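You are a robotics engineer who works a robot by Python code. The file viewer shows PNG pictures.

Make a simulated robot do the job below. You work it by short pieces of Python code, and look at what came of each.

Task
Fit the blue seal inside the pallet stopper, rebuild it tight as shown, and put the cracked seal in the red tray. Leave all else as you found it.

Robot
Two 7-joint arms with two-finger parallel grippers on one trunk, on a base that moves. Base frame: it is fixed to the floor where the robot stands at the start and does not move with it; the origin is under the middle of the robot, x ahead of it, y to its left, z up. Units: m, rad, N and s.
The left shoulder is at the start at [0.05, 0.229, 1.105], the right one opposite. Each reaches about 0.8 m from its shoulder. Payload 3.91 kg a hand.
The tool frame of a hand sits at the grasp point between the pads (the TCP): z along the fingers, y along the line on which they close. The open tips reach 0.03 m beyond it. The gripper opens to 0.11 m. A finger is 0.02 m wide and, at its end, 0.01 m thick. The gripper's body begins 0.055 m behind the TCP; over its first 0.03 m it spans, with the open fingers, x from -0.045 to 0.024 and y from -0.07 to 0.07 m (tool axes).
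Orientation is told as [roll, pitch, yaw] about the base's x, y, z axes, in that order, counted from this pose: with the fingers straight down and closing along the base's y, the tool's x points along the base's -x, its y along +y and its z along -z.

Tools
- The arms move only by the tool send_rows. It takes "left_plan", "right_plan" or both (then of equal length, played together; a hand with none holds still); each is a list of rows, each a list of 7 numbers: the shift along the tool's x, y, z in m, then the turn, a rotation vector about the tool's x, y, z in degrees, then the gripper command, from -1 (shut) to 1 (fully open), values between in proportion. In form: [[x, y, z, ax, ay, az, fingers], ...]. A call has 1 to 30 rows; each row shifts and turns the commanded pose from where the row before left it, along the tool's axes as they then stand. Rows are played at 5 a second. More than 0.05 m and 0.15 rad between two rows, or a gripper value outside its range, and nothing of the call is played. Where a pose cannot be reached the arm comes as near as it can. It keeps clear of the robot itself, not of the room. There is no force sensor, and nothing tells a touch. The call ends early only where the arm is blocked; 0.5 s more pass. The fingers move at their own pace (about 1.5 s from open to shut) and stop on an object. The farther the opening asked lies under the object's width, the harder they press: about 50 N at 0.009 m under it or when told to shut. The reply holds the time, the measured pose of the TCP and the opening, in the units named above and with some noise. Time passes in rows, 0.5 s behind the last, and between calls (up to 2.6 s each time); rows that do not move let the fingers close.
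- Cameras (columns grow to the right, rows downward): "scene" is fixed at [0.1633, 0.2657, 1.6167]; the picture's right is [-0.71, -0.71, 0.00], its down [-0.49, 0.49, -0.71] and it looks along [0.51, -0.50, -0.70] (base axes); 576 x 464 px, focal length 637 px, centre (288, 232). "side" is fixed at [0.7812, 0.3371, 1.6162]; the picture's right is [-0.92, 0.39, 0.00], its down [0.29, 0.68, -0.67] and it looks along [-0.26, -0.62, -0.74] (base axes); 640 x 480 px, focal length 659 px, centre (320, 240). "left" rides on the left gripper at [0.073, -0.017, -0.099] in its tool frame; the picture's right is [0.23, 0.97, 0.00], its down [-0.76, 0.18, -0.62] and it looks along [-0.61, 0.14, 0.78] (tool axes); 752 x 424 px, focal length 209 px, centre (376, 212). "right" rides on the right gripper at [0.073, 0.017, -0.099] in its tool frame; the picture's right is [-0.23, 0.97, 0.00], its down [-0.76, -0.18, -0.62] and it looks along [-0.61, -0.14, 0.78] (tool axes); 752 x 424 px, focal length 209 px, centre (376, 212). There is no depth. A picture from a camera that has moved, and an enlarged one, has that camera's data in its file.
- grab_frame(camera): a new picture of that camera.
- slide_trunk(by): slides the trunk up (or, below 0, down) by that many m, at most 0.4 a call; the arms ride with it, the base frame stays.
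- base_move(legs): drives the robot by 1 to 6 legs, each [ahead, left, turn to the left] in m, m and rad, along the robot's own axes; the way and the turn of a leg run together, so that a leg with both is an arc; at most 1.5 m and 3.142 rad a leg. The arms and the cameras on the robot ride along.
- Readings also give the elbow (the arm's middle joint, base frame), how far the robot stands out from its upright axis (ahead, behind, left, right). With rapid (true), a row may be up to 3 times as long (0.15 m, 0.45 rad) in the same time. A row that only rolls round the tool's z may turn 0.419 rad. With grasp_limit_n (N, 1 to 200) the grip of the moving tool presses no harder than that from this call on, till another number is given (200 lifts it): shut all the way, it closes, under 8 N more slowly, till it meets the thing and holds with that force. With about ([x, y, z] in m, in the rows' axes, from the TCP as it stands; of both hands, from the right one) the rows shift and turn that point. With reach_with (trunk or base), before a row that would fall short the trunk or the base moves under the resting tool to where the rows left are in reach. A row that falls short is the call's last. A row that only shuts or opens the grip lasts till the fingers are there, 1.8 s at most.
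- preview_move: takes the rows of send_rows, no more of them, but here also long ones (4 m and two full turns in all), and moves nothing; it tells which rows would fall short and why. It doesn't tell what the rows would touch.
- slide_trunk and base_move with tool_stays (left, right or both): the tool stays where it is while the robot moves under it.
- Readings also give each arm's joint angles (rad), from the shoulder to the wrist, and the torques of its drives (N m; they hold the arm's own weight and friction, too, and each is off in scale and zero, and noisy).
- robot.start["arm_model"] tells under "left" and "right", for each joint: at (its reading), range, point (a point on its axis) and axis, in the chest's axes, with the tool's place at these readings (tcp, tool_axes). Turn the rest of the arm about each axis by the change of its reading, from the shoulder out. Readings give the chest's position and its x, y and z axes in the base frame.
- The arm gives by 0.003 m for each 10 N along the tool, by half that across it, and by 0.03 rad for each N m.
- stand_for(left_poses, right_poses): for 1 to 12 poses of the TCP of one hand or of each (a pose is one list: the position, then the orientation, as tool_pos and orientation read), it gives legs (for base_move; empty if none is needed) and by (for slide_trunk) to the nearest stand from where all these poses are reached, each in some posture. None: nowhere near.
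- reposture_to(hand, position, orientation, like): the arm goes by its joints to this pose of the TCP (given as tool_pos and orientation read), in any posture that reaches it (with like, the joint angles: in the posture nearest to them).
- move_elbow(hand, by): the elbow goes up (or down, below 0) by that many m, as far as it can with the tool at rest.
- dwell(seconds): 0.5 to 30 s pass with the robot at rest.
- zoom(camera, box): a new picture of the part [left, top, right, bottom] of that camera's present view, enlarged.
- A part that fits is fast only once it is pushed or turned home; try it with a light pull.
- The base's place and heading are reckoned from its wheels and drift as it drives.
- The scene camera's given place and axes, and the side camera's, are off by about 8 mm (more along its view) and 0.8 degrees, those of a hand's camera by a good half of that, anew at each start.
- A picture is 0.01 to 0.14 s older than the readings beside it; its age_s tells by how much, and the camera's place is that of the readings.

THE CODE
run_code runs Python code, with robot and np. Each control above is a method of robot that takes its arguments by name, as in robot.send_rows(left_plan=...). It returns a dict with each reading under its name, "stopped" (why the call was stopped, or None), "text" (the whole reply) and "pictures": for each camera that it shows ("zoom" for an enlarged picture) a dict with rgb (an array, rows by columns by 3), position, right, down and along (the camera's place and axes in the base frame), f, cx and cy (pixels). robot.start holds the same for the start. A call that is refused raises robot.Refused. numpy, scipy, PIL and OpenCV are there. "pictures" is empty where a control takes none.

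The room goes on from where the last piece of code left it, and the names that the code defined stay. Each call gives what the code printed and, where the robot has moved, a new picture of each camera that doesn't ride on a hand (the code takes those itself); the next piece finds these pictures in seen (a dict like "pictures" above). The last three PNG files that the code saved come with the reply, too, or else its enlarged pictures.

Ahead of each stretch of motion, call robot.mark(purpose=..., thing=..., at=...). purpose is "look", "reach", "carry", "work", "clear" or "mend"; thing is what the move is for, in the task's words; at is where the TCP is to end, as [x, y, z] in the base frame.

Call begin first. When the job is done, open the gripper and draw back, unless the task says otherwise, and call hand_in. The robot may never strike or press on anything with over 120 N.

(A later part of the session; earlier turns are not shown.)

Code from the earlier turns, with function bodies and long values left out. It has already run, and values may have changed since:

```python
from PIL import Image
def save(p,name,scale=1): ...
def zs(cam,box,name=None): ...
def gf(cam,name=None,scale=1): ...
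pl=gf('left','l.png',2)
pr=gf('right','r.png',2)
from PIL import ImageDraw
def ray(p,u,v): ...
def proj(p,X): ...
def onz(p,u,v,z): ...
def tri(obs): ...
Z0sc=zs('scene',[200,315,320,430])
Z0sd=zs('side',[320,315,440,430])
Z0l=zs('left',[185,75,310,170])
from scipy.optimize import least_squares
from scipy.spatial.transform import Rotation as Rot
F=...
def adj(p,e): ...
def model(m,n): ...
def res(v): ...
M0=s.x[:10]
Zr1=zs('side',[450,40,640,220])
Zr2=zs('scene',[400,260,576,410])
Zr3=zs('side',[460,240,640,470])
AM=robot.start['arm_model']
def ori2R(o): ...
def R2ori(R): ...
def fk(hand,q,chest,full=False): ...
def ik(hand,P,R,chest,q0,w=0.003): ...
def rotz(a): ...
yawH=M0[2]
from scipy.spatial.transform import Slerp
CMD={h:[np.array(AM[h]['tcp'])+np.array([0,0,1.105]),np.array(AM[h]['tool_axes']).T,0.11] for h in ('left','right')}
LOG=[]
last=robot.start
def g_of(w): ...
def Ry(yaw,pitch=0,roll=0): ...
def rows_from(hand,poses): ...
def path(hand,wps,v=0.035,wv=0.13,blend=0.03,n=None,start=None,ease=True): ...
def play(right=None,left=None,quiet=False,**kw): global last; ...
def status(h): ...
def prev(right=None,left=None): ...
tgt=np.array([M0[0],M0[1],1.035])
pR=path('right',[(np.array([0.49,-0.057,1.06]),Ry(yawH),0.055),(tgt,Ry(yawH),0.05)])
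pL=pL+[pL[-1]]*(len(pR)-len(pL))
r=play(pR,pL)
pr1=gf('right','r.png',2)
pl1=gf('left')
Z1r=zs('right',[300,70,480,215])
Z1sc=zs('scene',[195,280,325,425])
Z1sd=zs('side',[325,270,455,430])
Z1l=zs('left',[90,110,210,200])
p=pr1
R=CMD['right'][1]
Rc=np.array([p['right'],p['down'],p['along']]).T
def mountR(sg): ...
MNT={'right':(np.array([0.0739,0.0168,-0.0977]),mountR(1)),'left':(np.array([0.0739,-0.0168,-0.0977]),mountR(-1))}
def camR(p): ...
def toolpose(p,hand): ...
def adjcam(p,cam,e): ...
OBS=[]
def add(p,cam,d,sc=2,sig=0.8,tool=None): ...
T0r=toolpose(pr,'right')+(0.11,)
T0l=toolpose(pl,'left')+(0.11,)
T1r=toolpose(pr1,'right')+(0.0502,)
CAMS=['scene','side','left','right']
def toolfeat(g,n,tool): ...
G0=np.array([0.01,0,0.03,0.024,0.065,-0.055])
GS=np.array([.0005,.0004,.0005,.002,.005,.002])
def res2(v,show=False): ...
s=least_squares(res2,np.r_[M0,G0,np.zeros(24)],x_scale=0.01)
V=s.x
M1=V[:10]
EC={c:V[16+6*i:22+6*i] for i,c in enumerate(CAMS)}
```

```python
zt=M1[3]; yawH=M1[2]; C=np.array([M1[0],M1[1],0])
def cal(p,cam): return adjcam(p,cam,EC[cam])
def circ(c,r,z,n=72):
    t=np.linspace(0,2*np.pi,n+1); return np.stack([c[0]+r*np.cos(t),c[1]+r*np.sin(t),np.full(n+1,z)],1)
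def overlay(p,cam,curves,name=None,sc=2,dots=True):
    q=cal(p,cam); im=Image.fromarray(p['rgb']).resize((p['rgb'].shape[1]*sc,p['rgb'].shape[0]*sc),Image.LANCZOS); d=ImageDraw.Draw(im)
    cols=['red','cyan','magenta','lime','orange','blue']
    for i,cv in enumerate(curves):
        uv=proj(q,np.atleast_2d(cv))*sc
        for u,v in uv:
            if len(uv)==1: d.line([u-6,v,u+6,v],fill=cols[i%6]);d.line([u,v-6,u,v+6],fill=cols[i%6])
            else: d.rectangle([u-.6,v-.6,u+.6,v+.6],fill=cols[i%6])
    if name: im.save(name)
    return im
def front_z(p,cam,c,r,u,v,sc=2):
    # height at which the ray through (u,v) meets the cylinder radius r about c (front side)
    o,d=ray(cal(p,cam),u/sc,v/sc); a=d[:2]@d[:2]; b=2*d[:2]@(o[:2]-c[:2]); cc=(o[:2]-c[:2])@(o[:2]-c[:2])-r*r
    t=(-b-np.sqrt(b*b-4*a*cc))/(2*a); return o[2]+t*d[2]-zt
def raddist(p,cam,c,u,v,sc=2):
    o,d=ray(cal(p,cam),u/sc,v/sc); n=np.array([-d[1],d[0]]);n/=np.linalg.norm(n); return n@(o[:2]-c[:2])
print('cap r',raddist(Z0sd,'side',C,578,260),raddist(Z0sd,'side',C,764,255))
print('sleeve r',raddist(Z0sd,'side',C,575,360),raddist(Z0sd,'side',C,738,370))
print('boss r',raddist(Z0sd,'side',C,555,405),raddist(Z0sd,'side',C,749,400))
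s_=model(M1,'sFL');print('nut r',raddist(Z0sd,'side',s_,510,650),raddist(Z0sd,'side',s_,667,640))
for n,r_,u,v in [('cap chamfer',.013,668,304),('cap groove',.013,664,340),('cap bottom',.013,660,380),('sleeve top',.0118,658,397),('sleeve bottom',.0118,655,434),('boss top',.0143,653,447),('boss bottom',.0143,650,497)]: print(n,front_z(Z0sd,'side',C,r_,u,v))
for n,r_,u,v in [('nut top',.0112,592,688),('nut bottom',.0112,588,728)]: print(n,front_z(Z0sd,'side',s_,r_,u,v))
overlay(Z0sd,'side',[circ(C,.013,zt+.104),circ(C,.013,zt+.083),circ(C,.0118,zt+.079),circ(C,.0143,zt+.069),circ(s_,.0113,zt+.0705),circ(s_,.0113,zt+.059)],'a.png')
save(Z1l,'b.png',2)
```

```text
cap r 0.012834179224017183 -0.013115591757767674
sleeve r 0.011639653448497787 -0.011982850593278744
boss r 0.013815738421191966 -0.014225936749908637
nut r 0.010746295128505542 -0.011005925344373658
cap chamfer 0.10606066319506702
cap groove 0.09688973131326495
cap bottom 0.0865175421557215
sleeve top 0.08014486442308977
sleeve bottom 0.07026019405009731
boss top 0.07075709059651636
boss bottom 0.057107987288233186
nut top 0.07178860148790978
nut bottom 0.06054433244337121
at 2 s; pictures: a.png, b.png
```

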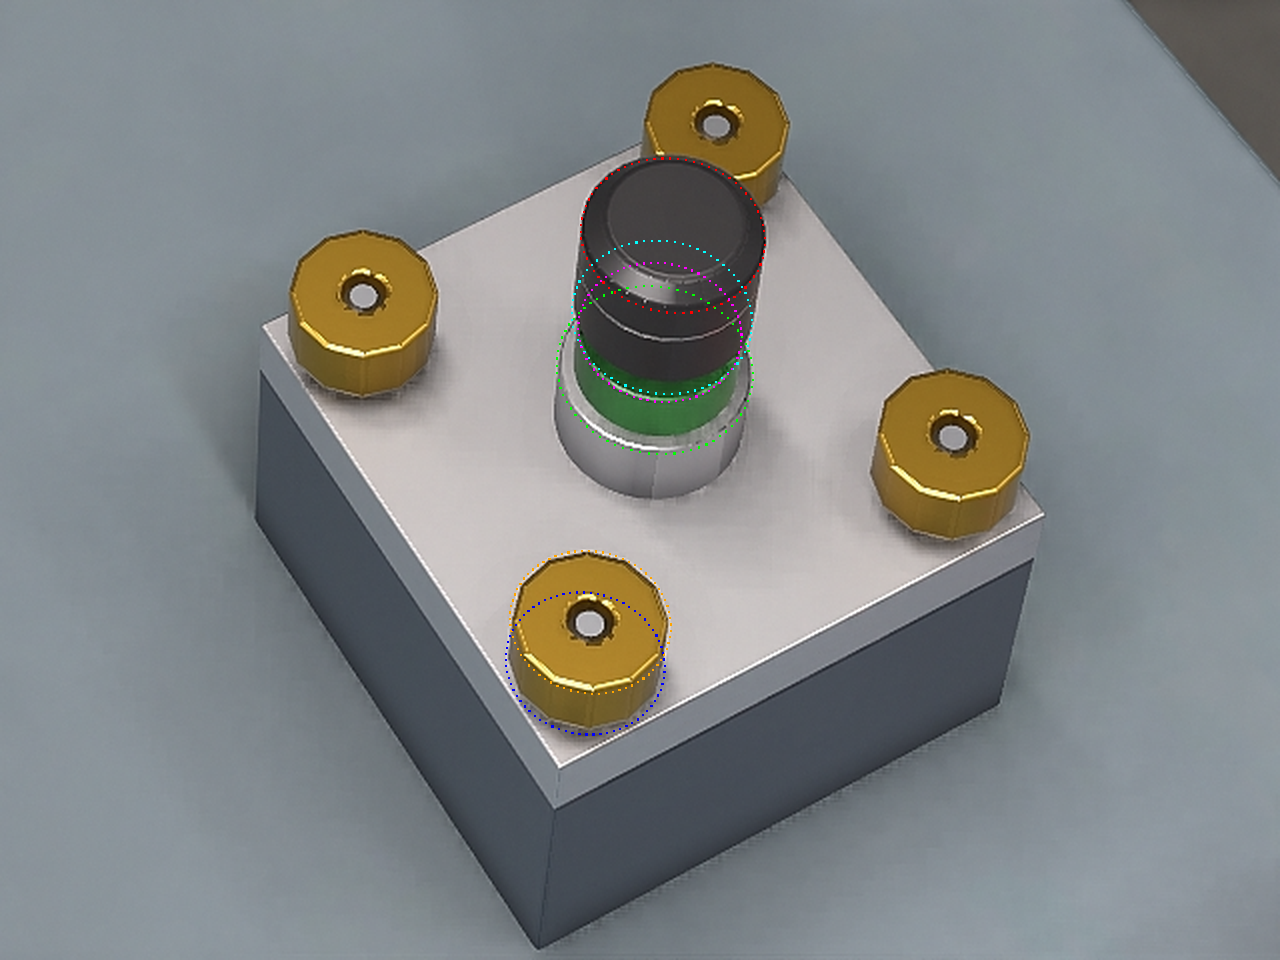

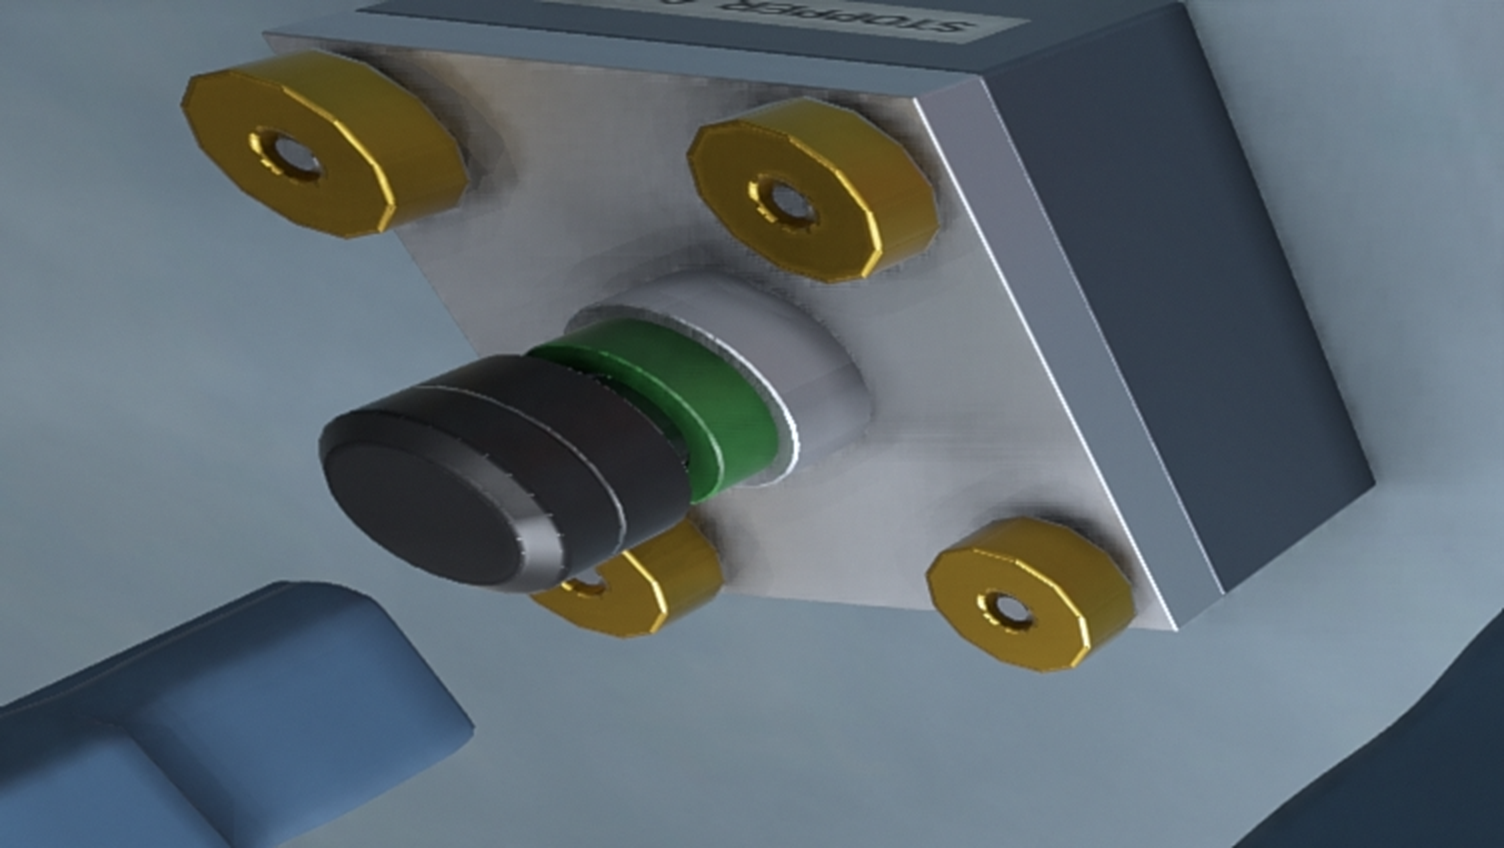

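```python
add(Z1l,'left',{'sNR':(296,158),'sNL':(795,203),'sFL':(1013,609),'cNR':(262,34),'cNL':(914,97),'cFL':(1176,630),'hNL':(985,77),'hFL':(1224,593),'bFL':(1375,484)},sig=1.5)
add(Z1l,'left',{'tFL':(474,732)},sig=3,tool=T1r)
s=least_squares(res2,V,x_scale=0.01); res2(s.x,True)
print(s.x[:10],s.x[10:16],s.x[16:].reshape(4,6),s.cost,len(s.fun),sep='\n')
V=s.x; M1=V[:10]; EC={c:V[16+6*i:22+6*i] for i,c in enumerate(CAMS)}
zt=M1[3]; yawH=M1[2]; C=np.array([M1[0],M1[1],0])
def actual(h='right'):
    return toolpose(gf(h),h)
def rereg(h='right',rot=False):
    P,R=actual(h); d=P-CMD[h][0]; CMD[h][0]=P
    return d*1000
def at(c,tipz): return np.array([c[0],c[1],zt+tipz+0.03])
def mark(p,t,x): robot.mark(purpose=p,thing=t,at=[float(a) for a in x])
def grip(h,w): return [(CMD[h][0].copy(),CMD[h][1],w)]
print(rereg())
G=at(C,0.089); mark('reach','black cap',G)
play(path('right',[(at(C,0.115),Ry(yawH),0.045),(G,None,0.04)],v=0.02))
print('actual',(actual()[0]-G)*1000)
save(zs('right',[300,90,480,235]),'a.png',2)
```

```text
left tFL [-27.9354  -1.675 ]
[ 0.5397 -0.0308  0.1128  0.8607  0.0426  0.0553  0.0696  0.1074  0.0416  0.031 ]
[ 0.0097  0.0016  0.0301  0.0227  0.0554 -0.056 ]
[[-0.0023  0.0049  0.0053  0.0092 -0.0155 -0.0015]
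 [ 0.0003  0.0054 -0.0009 -0.01    0.009   0.0034]
 [-0.0045  0.0012  0.0033 -0.0039  0.0025  0.0159]
 [ 0.0002 -0.0057 -0.0015  0.0032 -0.0016  0.0013]]
122.03472172802728
228
[-0.8606 -0.2874 -0.0336]
t=4.2 right pos [ 0.54   -0.029   0.9788] err mm [ 0.3  1.8 -0.9] rot err [-0.     0.001  0.002] open 0.0401 
   q [ 1.684  0.182 -1.55   1.148 -1.484  1.656 -2.283] tau [15.01  0.6   4.95  0.33 -0.09 -0.01  0.01] chest z 1.1064
actual [ 1.8837 -0.2421  0.37  ]
at 4 s; pictures: scene, side, a.png
```

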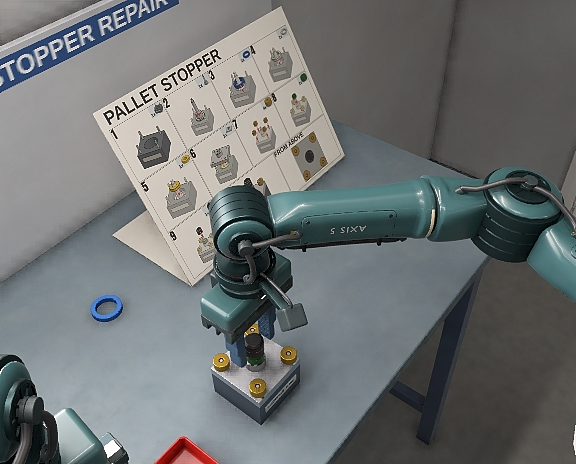

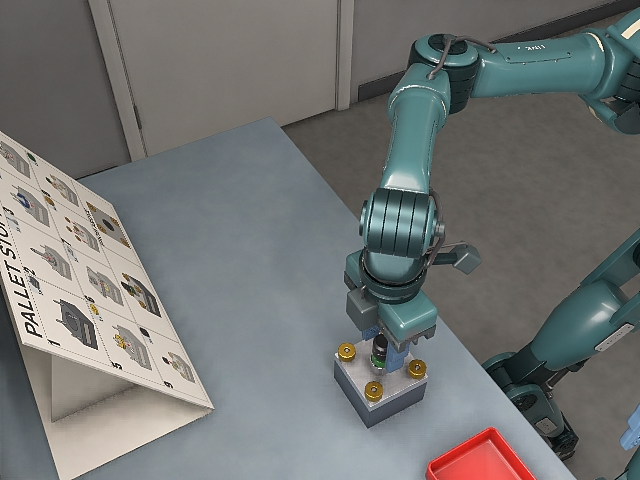

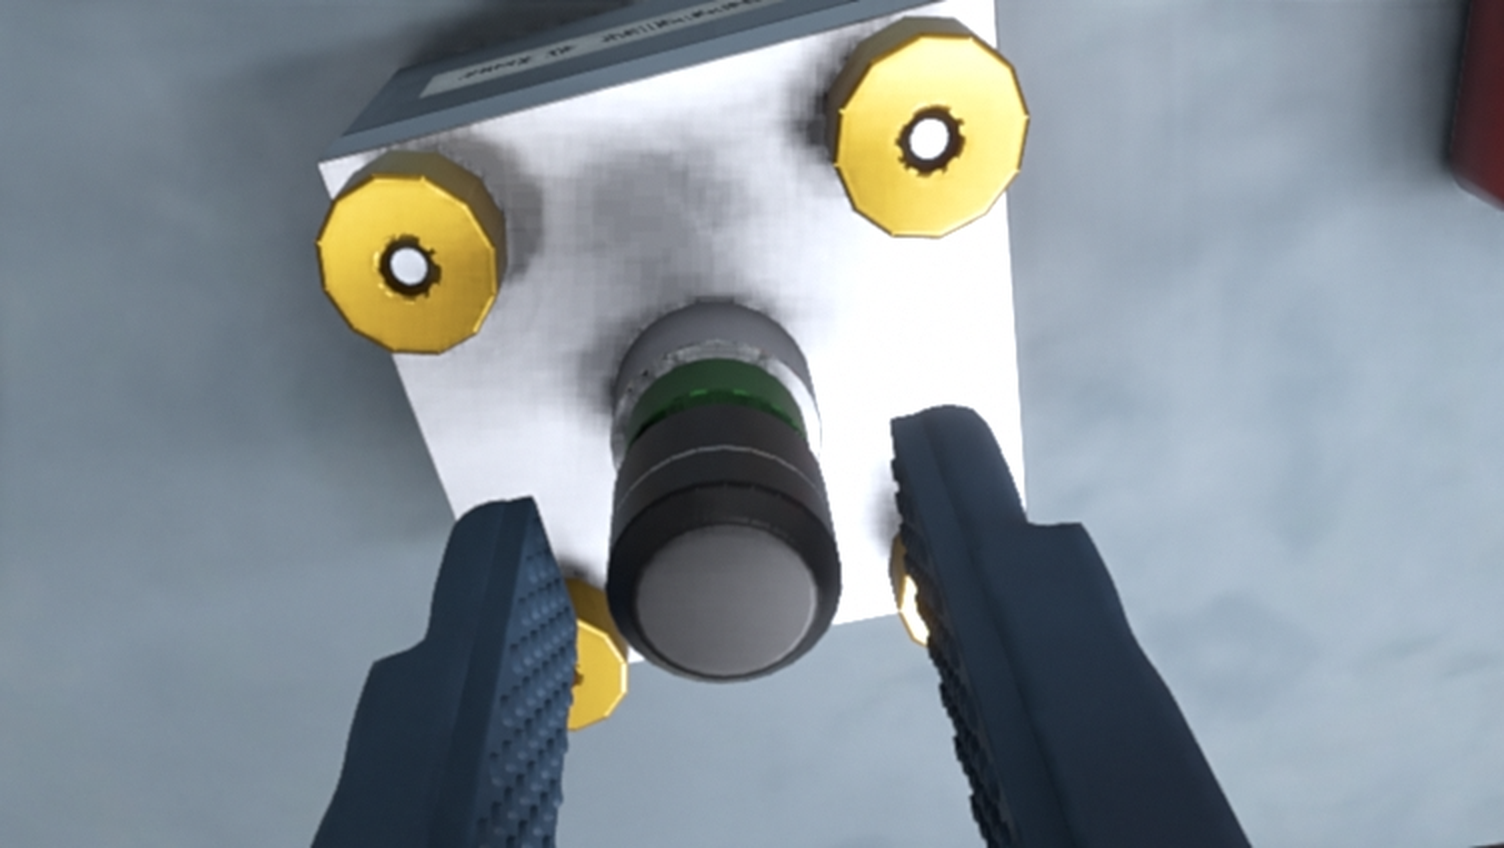

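```python
OBS.pop()
Z2r=zs('right',[300,90,480,235])
for i in range(3):
    p=gf('right'); print(toolpose(p,'right')[0],R2ori(toolpose(p,'right')[1]),p['age_s'])
print(toolpose(Z2r,'right')[0], G, last['text'])
s=least_squares(res2,V,x_scale=0.01); res2(s.x,True)
print(s.x[:10],s.x[10:16],s.x[16:].reshape(4,6),s.cost,len(s.fun),sep='\n')
V=s.x; M1=V[:10]; EC={c:V[16+6*i:22+6*i] for i,c in enumerate(CAMS)}
zt=M1[3]; yawH=M1[2]; C=np.array([M1[0],M1[1],0])
f2={'sNR':(409,265),'sNL':(930,138),'cNR':(318,164),'bNR':(399,70),'hNR':(344,135),'cap':(726,600)}
q=cal(Z2r,'right')
for n,uv in f2.items(): print(n,np.array(uv)/2-proj(q,model(M1,n)), (onz(q,uv[0]/2,uv[1]/2,model(M1,n)[2])-model(M1,n))*1000)
def pnp(q,f,sc=2):
    def rr(e): 
        q2=adj(q,e); return np.r_[np.concatenate([(proj(q2,model(M1,n))-np.array(uv)/sc)/0.7 for n,uv in f.items()]),e[3:]/0.002]
    return least_squares(rr,np.zeros(6),x_scale=0.001).x*1000
print(pnp(q,f2))
```

```text
[ 0.5416 -0.031   0.9801] [-0.0012  0.0018  0.1141] 0.019
[ 0.5416 -0.031   0.9801] [-0.0012  0.0018  0.1141] 0.019
[ 0.5416 -0.031   0.9801] [-0.0012  0.0018  0.1141] 0.019
[ 0.5416 -0.031   0.9801] [ 0.5397 -0.0308  0.9797] time_s: 4.2
left_tool_pos: [0.4307, 0.2703, 1.1103]
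left_orientation: [0.0, -0.002, 0.0]
left_opening: 0.1102
left_joint angles: [2.08, 0.937, -1.62, 1.719, -1.211, 1.878, -2.311]
left_joint torques: [7.77, -3.73, 3.82, -3.87, 0.05, 0.47, -0.14]
left_elbow: [0.225, 0.4664, 1.2044]
right_tool_pos: [0.54, -0.029, 0.9788]
right_orientation: [0.0, 0.001, 0.115]
right_opening: 0.0401
right_joint angles: [1.684, 0.182, -1.55, 1.148, -1.484, 1.656, -2.283]
right_joint torques: [15.01, 0.6, 4.95, 0.33, -0.09, -0.01, 0.01]
right_elbow: [0.3562, -0.2665, 1.1456]
right joints allow a turn about the tool's z of: [5.236, -0.698]
trunk travel left (down, up): [-0.325, 0.178]
robot x, y, heading: [0.0036, 0.0025, 0.004]
stands out: [0.589, 0.295, 0.531, 0.328]
chest position: [-0.0009, 0.0008, 1.1064]
chest axes: [[1.0, 0.0, 0.0], [0.0, 1.0, 0.0], [0.0, 0.0, 1.0]]
scene bNR [-0.1015 -1.6124]
[ 0.5402 -0.0305  0.1139  0.8589  0.0429  0.0556  0.0699  0.1079  0.0416  0.031 ]
[ 0.0095  0.0011  0.03    0.0226  0.0551 -0.0553]
[[-0.0029  0.0032  0.0059  0.0117 -0.0152  0.0003]
 [ 0.0006  0.0046  0.0015 -0.0067  0.0077  0.0036]
 [-0.0058  0.0013  0.0045 -0.004   0.0057  0.0149]
 [-0.0004 -0.006  -0.0005  0.0017 -0.0006  0.0001]]
56.74475084618536
226
sNR [-4.7706  1.5725] [ 0.2178 -1.2131  0.    ]
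sNL [-2.0808  0.6755] [ 0.0742 -0.4446  0.    ]
cNR [-5.2261  1.7669] [ 0.2375 -1.4049  0.    ]
bNR [-2.9087  0.8652] [ 0.114  -0.9604  0.    ]
hNR [-2.7433 -0.0356] [-0.1139 -0.6983  0.    ]
cap [-3.0683  2.3942] [ 0.5248 -0.6922  0.    ]
[ 0.3359  0.7972 -1.3348 -0.2333  0.6209 -0.6729]
at 4 s; pictures: 057_zoom.png
```

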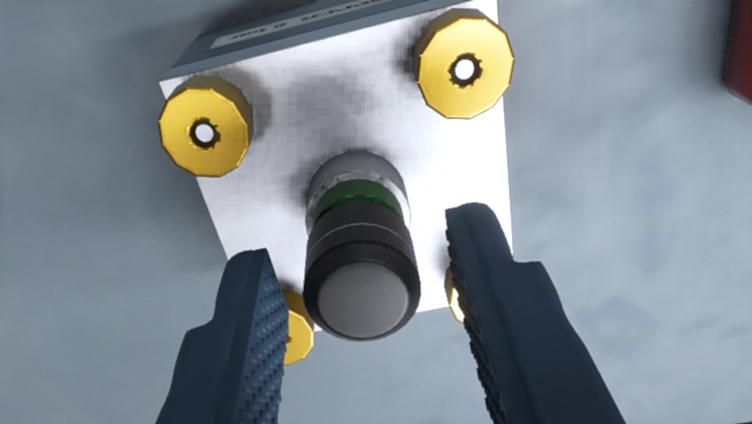

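```python
print(gf('left')['position'],pl1['position'])
for r in [robot.start]+[l[2] for l in LOG]:
    for h in ('right','left'):
        P,R=fk(h,r[h+'_joint angles'],np.array(r['chest position'])); print(h,P,np.array(r[h+'_tool_pos']),(P-r[h+'_tool_pos'])*1000,R2ori(R),r[h+'_orientation'])
Z2sc=zs('scene',[195,280,325,425]); Z2sd=zs('side',[325,270,455,430])
T2=toolpose(Z2r,'right')+(0.04,)
g=V[10:16]
cv=[toolfeat(g,n,T2) for n in ['tNR','tFR','tNL','tFL','rNL','rFL']]
overlay(Z2sc,'scene',cv,'a.png');overlay(Z2sd,'side',cv,'b.png')
print([ (proj(cal(Z2sc,'scene'),x)*2).round(0) for x in cv]);print([ (proj(cal(Z2sd,'side'),x)*2).round(0) for x in cv])
```

```text
[0.3567 0.2531 1.2079] [0.3568 0.2532 1.2078]
right [ 0.3154 -0.1593  1.0744] [ 0.3155 -0.1583  1.0747] [-0.1432 -1.0421 -0.2854] [-0.0013  0.0008  0.0011] [0.0, -0.001, 0.001]
left [0.4814 0.1359 1.1202] [0.4812 0.1371 1.1201] [ 0.2425 -1.1639  0.0669] [-0.0008 -0.0022 -0.0005] [0.0, -0.002, 0.0]
right [ 0.5352 -0.0289  1.0341] [ 0.5369 -0.0304  1.0351] [-1.7004  1.55   -0.9721] [0.0015 0.003  0.1214] [0.002, 0.001, 0.122]
left [0.4294 0.2709 1.1105] [0.4308 0.2703 1.1102] [-1.4169  0.607   0.3479] [ 0.0006 -0.0018  0.    ] [0.0, -0.002, 0.0]
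right [ 0.5402 -0.0294  0.9783] [ 0.54   -0.029   0.9788] [ 0.2332 -0.4196 -0.5365] [-0.0003  0.0027  0.1123] [0.0, 0.001, 0.115]
left [0.4293 0.2709 1.1105] [0.4307 0.2703 1.1103] [-1.4169  0.607   0.2479] [ 0.0006 -0.0018  0.    ] [0.0, -0.002, 0.0]
[array([640., 381.]), array([568., 335.]), array([502., 521.]), array([430., 471.]), array([399., 409.]), array([213., 283.])]
[array([574., 378.]), array([495., 417.]), array([691., 534.]), array([609., 575.]), array([904., 386.]), array([691., 492.])]
at 4 s; pictures: a.png, b.png
```

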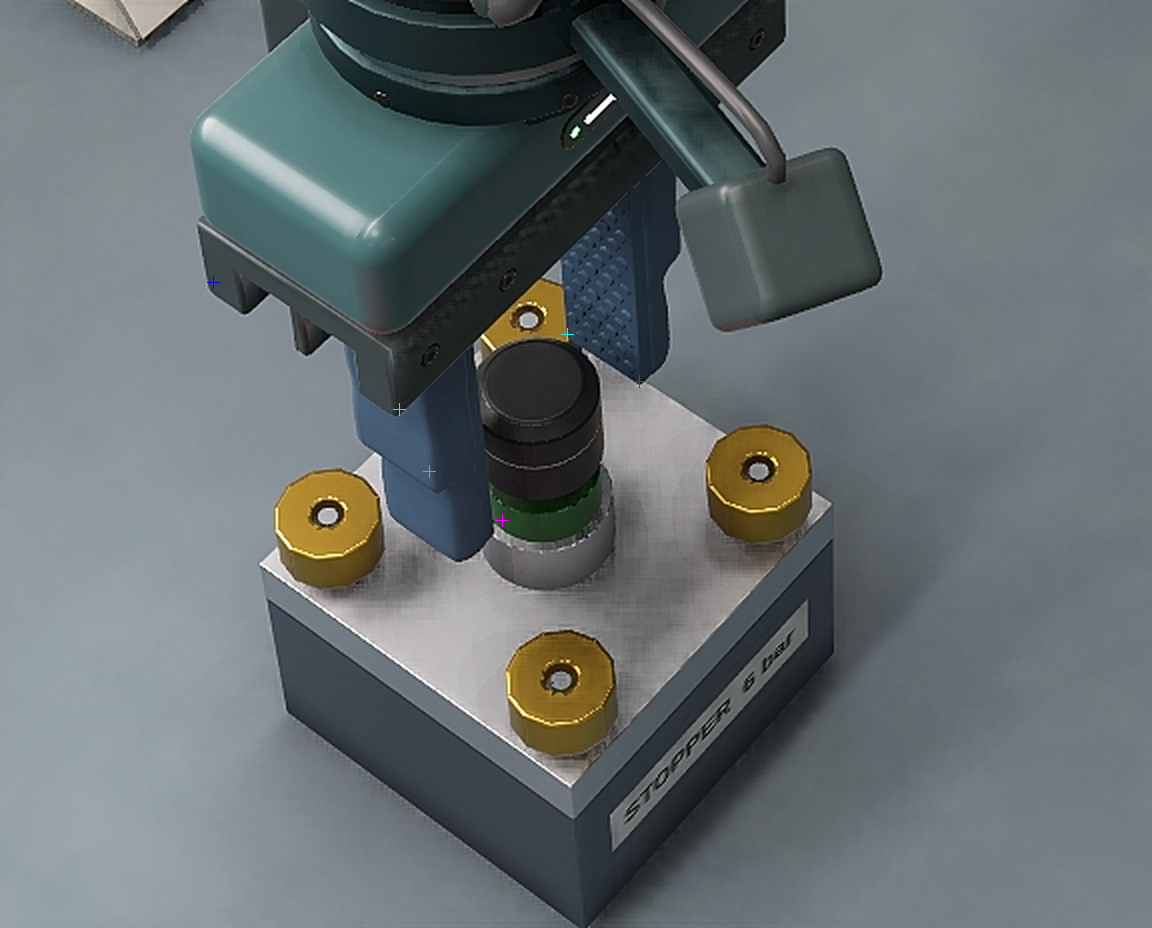

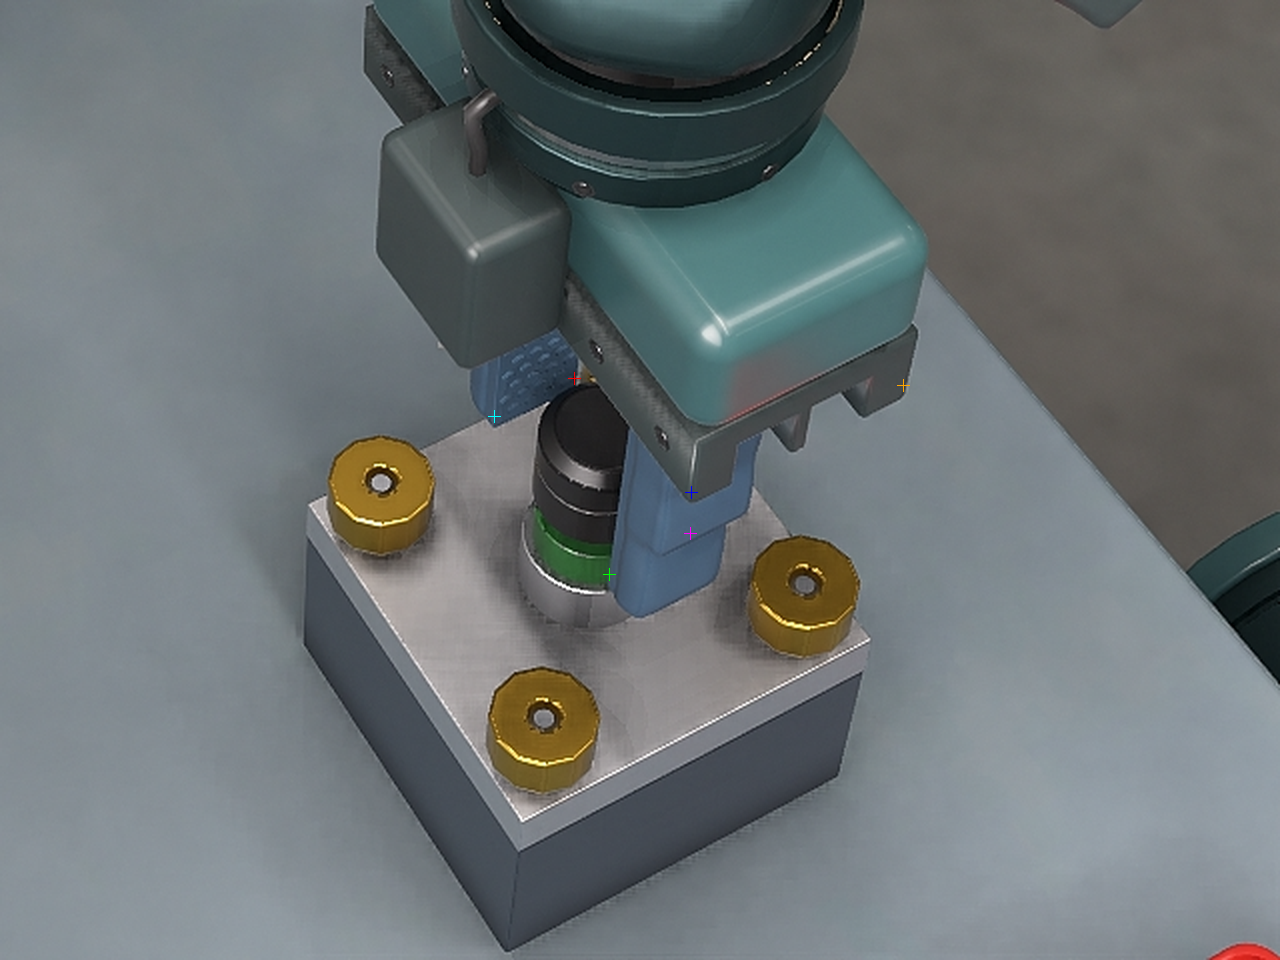

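```python
import time
CMD['right'][0]=np.array([0.5419,-0.0302,0.9788])
G=np.array([C[0],C[1],0.9788])
R=CMD['right'][1]
mark('work','black cap',G+[0,0,0.007])
play([(G,R,0.032),(G,R,0.0)],quiet=True); status('right')
Z3a=zs('right',[300,90,480,235])
play([(G+[0,0,d],R,0.0) for d in (0.002,0.0045,0.007)])
Z3b=zs('right',[300,90,480,235]);Z3sd=zs('side',[325,270,455,430]);Z3l=zs('left',[90,110,210,200])
Image.fromarray(np.vstack([Z3a['rgb'],Z3b['rgb']])).save('a.png')
Image.fromarray(np.hstack([Z2sd['rgb'],Z3sd['rgb']])).save('b.png')
Image.fromarray(np.vstack([Z1l['rgb'],Z3l['rgb']])).save('c.png')
```

```text
t=4.8 right pos [ 0.54   -0.03    0.9783] err mm [-0.2  0.5 -0.5] rot err [ 0.    -0.001  0.002] open 0.0248 
   q [ 1.686  0.188 -1.548  1.162 -1.484  1.656 -2.276] tau [15.1  -0.13  5.35  0.65  0.25  0.24  0.04] chest z 1.1064
t=5.9 right pos [ 0.5392 -0.0303  0.983 ] err mm [-1.   0.2 -2.8] rot err [-0.     0.004  0.001] open 0.0248 
   q [ 1.691  0.187 -1.545  1.157 -1.478  1.665 -2.279] tau [19.3   0.27  7.68 -0.59 -0.09  0.13 -0.07] chest z 1.1063
at 6 s; pictures: scene, side, a.png, b.png, c.png
```

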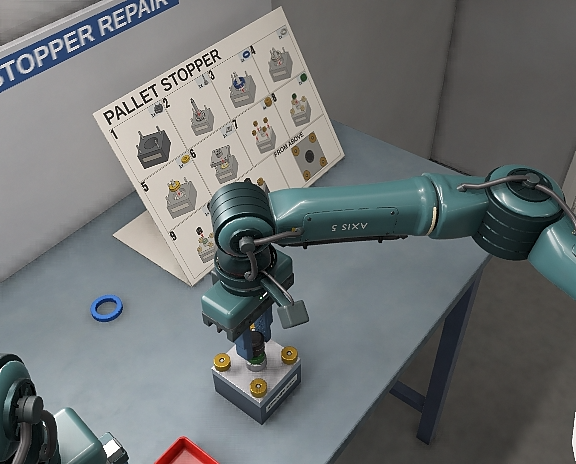

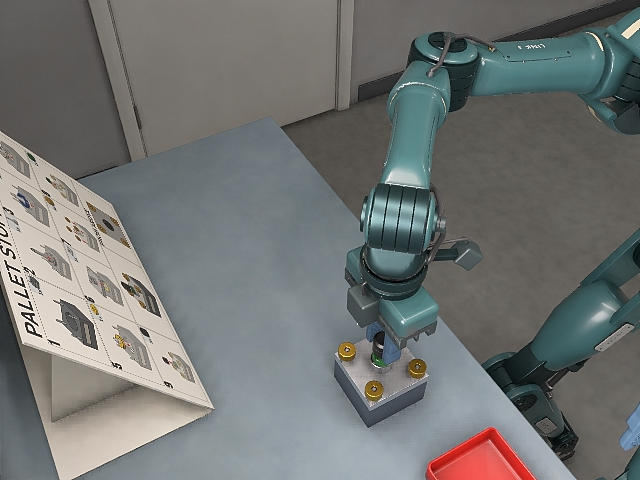

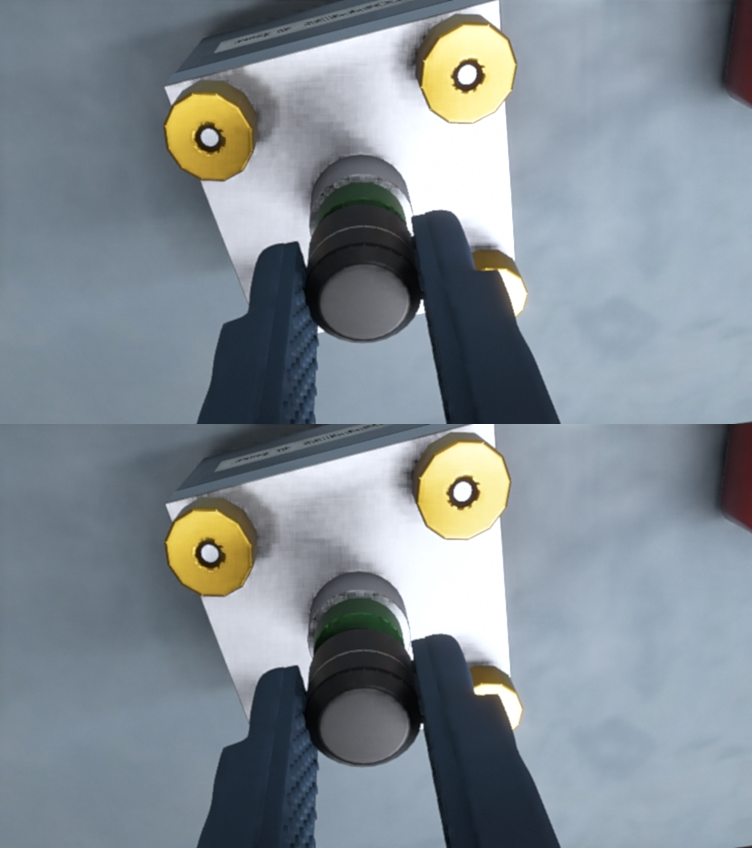

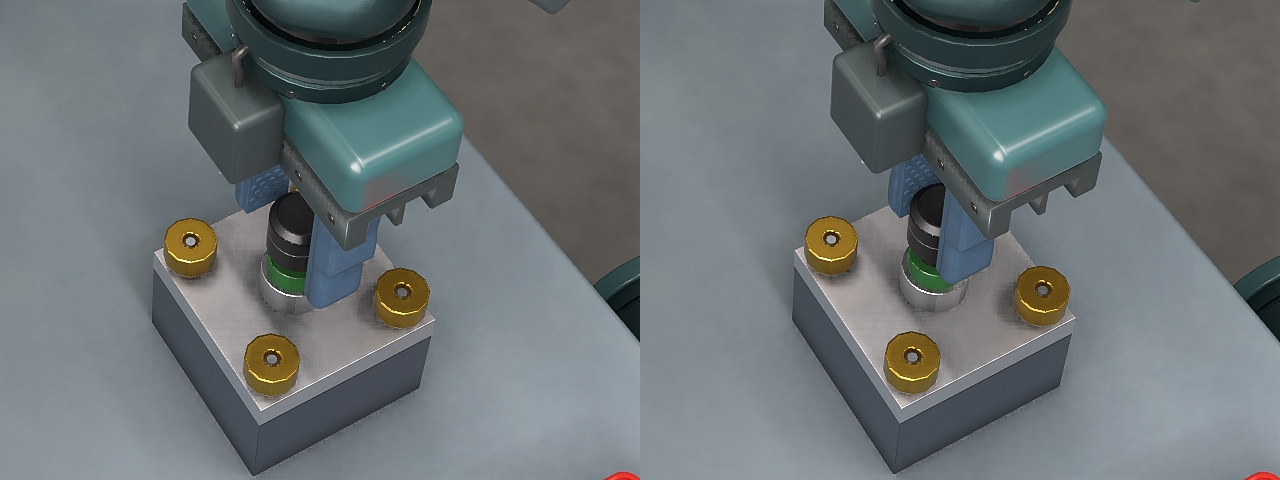

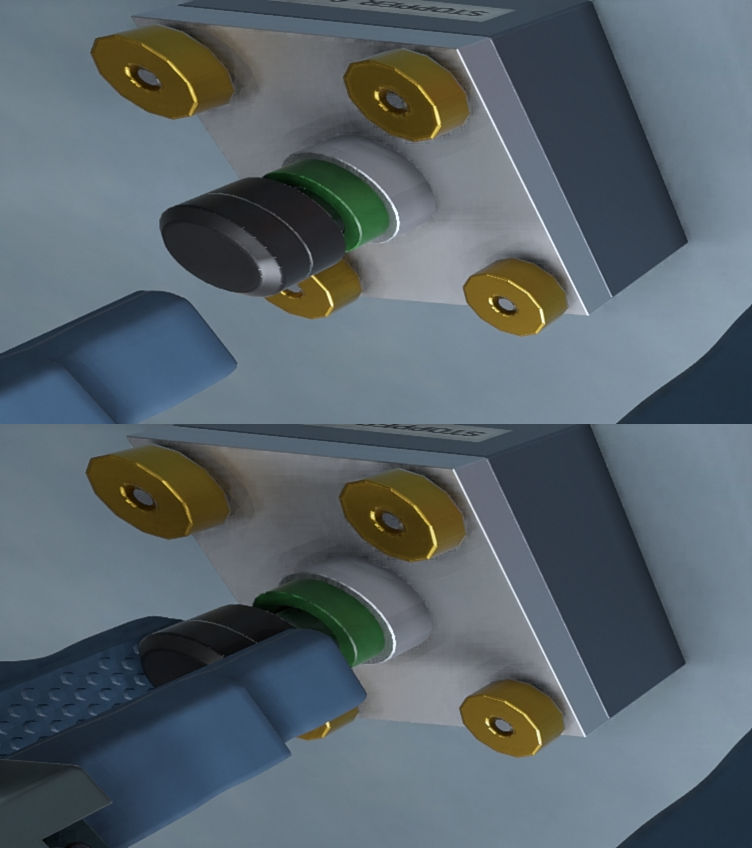

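```python
def H(x,y,z): return np.array([C[0],C[1],zt])+rotz(yawH)@np.array([x,y,z])
def toH(P): return rotz(-yawH)@(np.asarray(P)-np.array([C[0],C[1],zt]))
qs=cal(robot.start['pictures']['scene'],'scene');qd=cal(robot.start['pictures']['side'],'side');ql=cal(pl,'left')
print('edge',toH(onz(qs,327,463,zt)),toH(onz(qd,575,479,zt)),toH(onz(ql,270,0,zt)),toH(onz(cal(pr1,'right'),235,0,zt)))
for u,v in [(682,138),(872,157),(842,300),(683,290)]: print('tray',toH(onz(ql,u/2,v/2,zt+.025)))
th=np.radians(27)
Rh=Ry(yawH,-(np.pi/2-th)); Ph=H(-0.043,0,0.028)
wps=[(H(-0.105,0.14,0.14),Ry(yawH-0.1,-np.radians(42)),0.11),(H(-0.088,0,0.047),Ry(yawH,-np.radians(58)),0.11),(H(-0.07,0,0.036),Rh,0.11)]
pL=path('left',wps,blend=0.025)
q=np.array(last['left_joint angles'])
for P,R,w in pL+[(Ph,Rh,0.11)]:
    q,e1,e2=ik('left',P,R,np.array([0,0,1.106]),q); print(toH(P),q.round(2),round(e1,4),round(e2,3),fk('left',q,np.array([0,0,1.106]),1)[2][3])
print(len(pL),prev(left=pL+[(H(-0.055,0,0.03),Rh,.11),(Ph,Rh,0.11)]))
```

```text
edge [-0.1397  0.0304  0.    ] [-0.1371  0.2143  0.    ] [-0.1399  0.0372  0.    ] [-0.1383 -0.11    0.    ]
tray [-0.0819  0.1246  0.025 ]
tray [-0.0842  0.251   0.025 ]
tray [0.0148 0.2542 0.025 ]
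tray [0.0193 0.1253 0.025 ]
[-0.0775  0.2982  0.2427] [ 2.07  0.94 -1.62  1.79 -1.24  1.82 -2.26] 0.0 0.0 [0.2246 0.4678 1.2008]
[-0.0815  0.2753  0.2278] [ 2.06  0.94 -1.62  1.9  -1.31  1.72 -2.16] 0.0 0.0 [0.2263 0.4676 1.1983]
[-0.0865  0.2466  0.2092] [ 2.04  0.92 -1.62  2.03 -1.43  1.61 -2.03] 0.0 0.0 [0.2325 0.4636 1.1963]
[-0.0915  0.2179  0.1906] [ 2.01  0.88 -1.64  2.14 -1.57  1.53 -1.87] 0.0 0.0 [0.2442 0.4544 1.1953]
[-0.0965  0.1893  0.172 ] [ 1.97  0.8  -1.67  2.23 -1.75  1.48 -1.69] 0.0 0.0 [0.2617 0.4386 1.194 ]
[-0.1014  0.1606  0.1534] [ 1.93  0.7  -1.71  2.3  -1.95  1.49 -1.51] 0.0 0.0 [0.2842 0.4146 1.1908]
[-0.1034  0.1318  0.1345] [ 1.88  0.58 -1.76  2.31 -2.13  1.53 -1.34] 0.0 0.0 [0.309  0.3817 1.1842]
[-0.1005  0.1031  0.1155] [ 1.83  0.44 -1.8   2.25 -2.24  1.58 -1.24] 0.0 0.0 [0.33   0.3447 1.1745]
[-0.097   0.0745  0.0965] [ 1.78  0.32 -1.85  2.18 -2.33  1.62 -1.15] 0.0 0.0 [0.3454 0.3069 1.162 ]
[-0.0936  0.0458  0.0774] [ 1.73  0.19 -1.89  2.08 -2.41  1.66 -1.09] 0.0 0.0 [0.3552 0.2693 1.1475]
[-0.0901  0.0172  0.0584] [ 1.68  0.07 -1.93  1.97 -2.48  1.69 -1.04] 0.0 0.0 [0.3596 0.2325 1.1314]
[-0.0818  0.0001  0.0433] [ 1.64 -0.   -1.98  1.87 -2.55  1.69 -1.  ] 0.0 0.0 [0.3598 0.2094 1.119 ]
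[-0.07   0.     0.036] [ 1.63 -0.02 -2.03  1.84 -2.61  1.68 -0.98] 0.0 0.0 [0.3596 0.2056 1.1144]
[-0.043 -0.     0.028] [ 1.62 -0.   -2.05  1.76 -2.63  1.6  -1.01] 0.0 0.0 [0.36   0.2105 1.1115]
13 every row is in reach
at 6 s; pictures: scene, side
```

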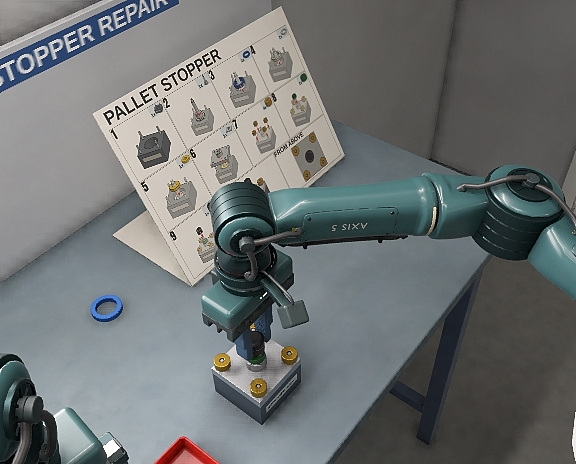

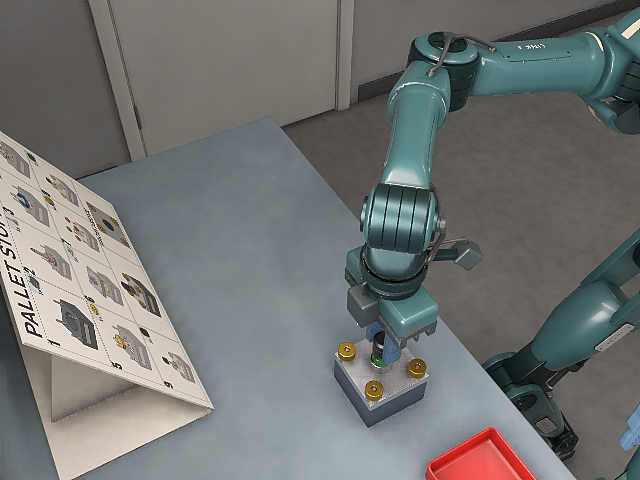

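```python
mark('reach','pallet stopper housing',H(-0.07,0,0.036))
Rr=CMD['right'][1]
pR=[(G+[0,0,d],Rr,0.0) for d in (0.005,0.003,0.002)]
play(pR,pL)
Z4sc=zs('scene',[200,300,390,464]); Z4sd=zs('side',[320,270,540,450])
T4=(np.array(last['left_tool_pos']),ori2R(last['left_orientation']),0.11)
cv=[toolfeat(g,n,T4) for n in ['tNR','tFR','tNL','tFL']]+[model(M1,'s'+a) for a in ('NL','NR','FL','FR')]
overlay(Z4sc,'scene',cv,'a.png');overlay(Z4sd,'side',cv,'b.png'); gf('left','c.png')
```

```text
t=9.0 right pos [ 0.5394 -0.0303  0.9815] err mm [-0.8  0.2  0.7] rot err [-0.001  0.003  0.001] open 0.0248 
   q [ 1.693  0.188 -1.545  1.161 -1.478  1.665 -2.276] tau [15.06  0.24  5.14 -0.03  0.1  -0.06 -0.01] chest z 1.1045
t=9.0 left pos [ 0.4703 -0.0386  0.8962] err mm [-0.3 -0.1  1.3] rot err [-0.002  0.001  0.003] open 0.1102 
   q [ 1.667 -0.035 -2.053  1.841 -2.571  1.665 -0.946] tau [ 9.44 -0.1   3.8  -2.27 -0.45  1.05 -0.18] chest z 1.1045
at 9 s; pictures: scene, side, a.png, b.png, c.png
```

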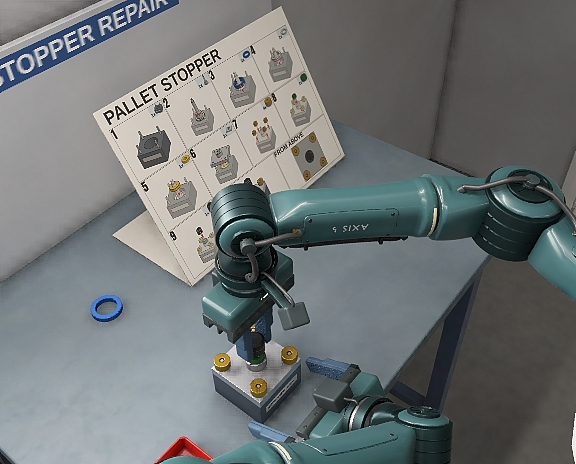

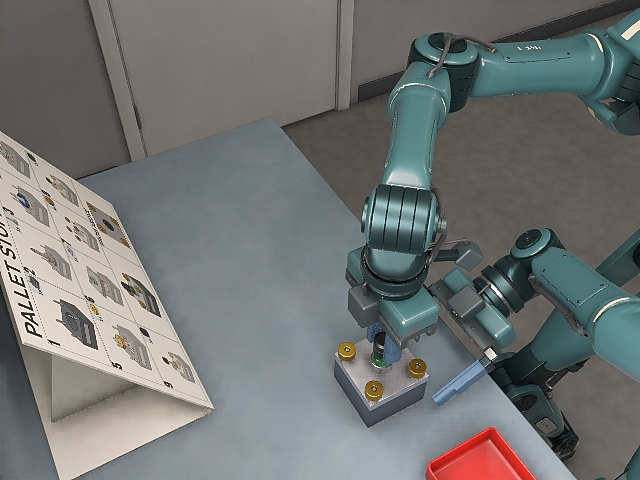

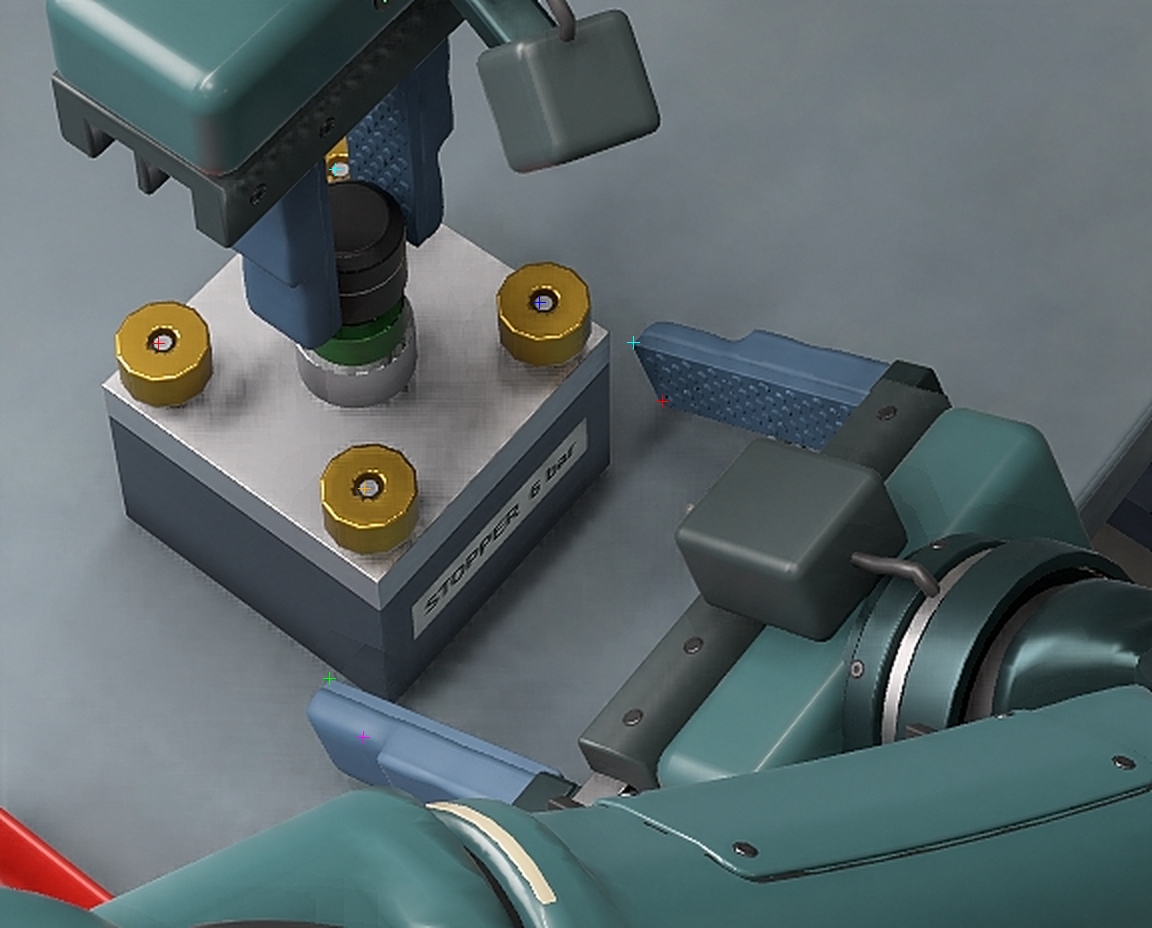

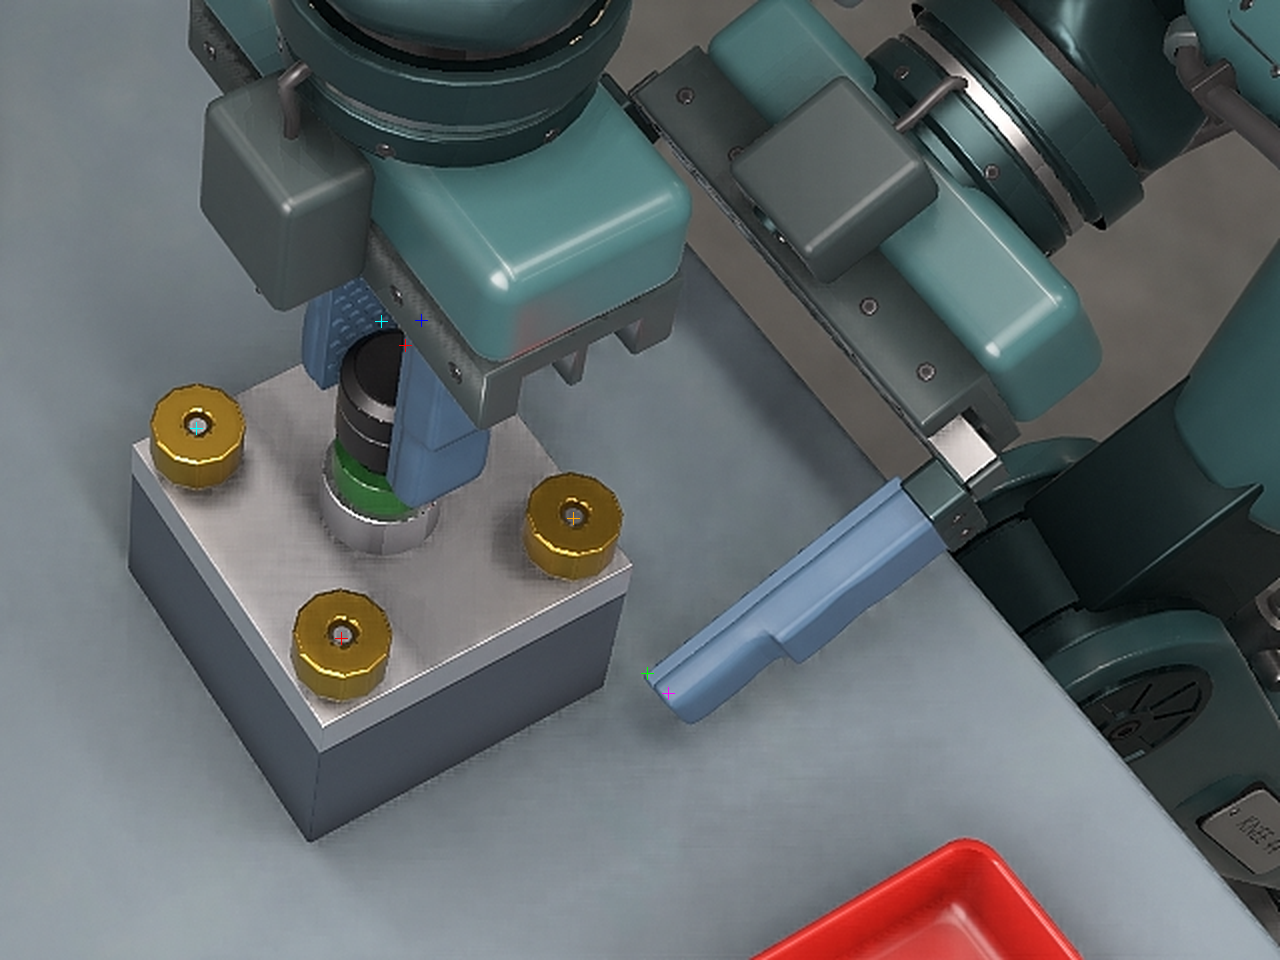

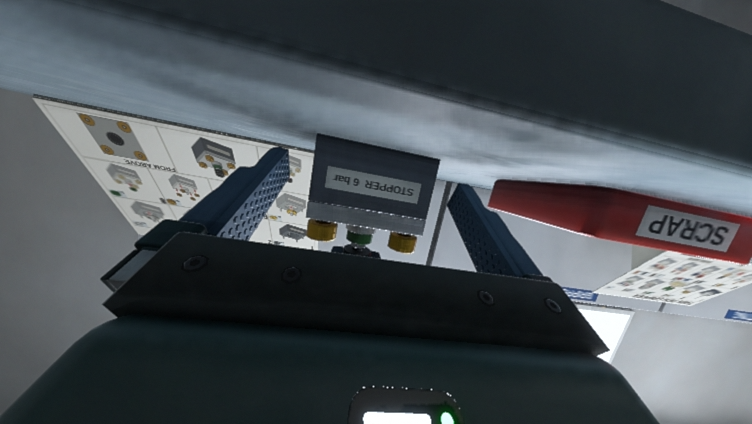

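```python
Ph=H(-0.0435,-0.0004,0.027)
mark('reach','pallet stopper housing',Ph)
play(left=path('left',[(H(-0.055,-0.0004,0.029),Rh,0.105),(Ph,Rh,0.096)],v=0.012,blend=0.01)+[(Ph,Rh,0.0)])
Z5l=zs('left',[280,90,480,270]); save(Z5l,'a.png')
mark('work','black cap',G+[0,0,0.014])
play([(G+[0,0,d],Rr,0.0) for d in (0.005,0.008,0.011,0.014)]); status('left')
Z5lb=zs('left',[280,90,480,270]); Z5sd=zs('side',[325,270,455,430])
Image.fromarray(np.vstack([Z5l['rgb'],Z5lb['rgb']])).save('a.png'); save(Z5sd,'b.png')
```

```text
t=11.2 left pos [ 0.4973 -0.0364  0.8853] err mm [ 0.3 -0.5 -0.6] rot err [-0.002  0.003  0.004] open 0.0837 
   q [ 1.655 -0.023 -2.08   1.761 -2.594  1.58  -0.974] tau [ 9.54 -0.63  3.54 -2.82 -0.45  1.13 -0.17] chest z 1.1045
t=12.3 right pos [ 0.5379 -0.03    0.9931] err mm [-2.3  0.5  0.3] rot err [-0.     0.003  0.001] open 0.0248 
   q [ 1.71   0.183 -1.534  1.15  -1.468  1.682 -2.281] tau [15.86 -0.2   5.2  -0.21  0.08  0.02 -0.06] chest z 1.1046
t=12.3 left pos [ 0.4973 -0.0364  0.8853] err mm [ 0.3 -0.5 -0.6] rot err [-0.002  0.003  0.004] open 0.0837 
   q [ 1.655 -0.023 -2.08   1.759 -2.595  1.58  -0.974] tau [ 9.55 -0.62  3.57 -2.45 -0.47  1.23 -0.14] chest z 1.1046
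at 12 s; pictures: scene, side, a.png, b.png
```

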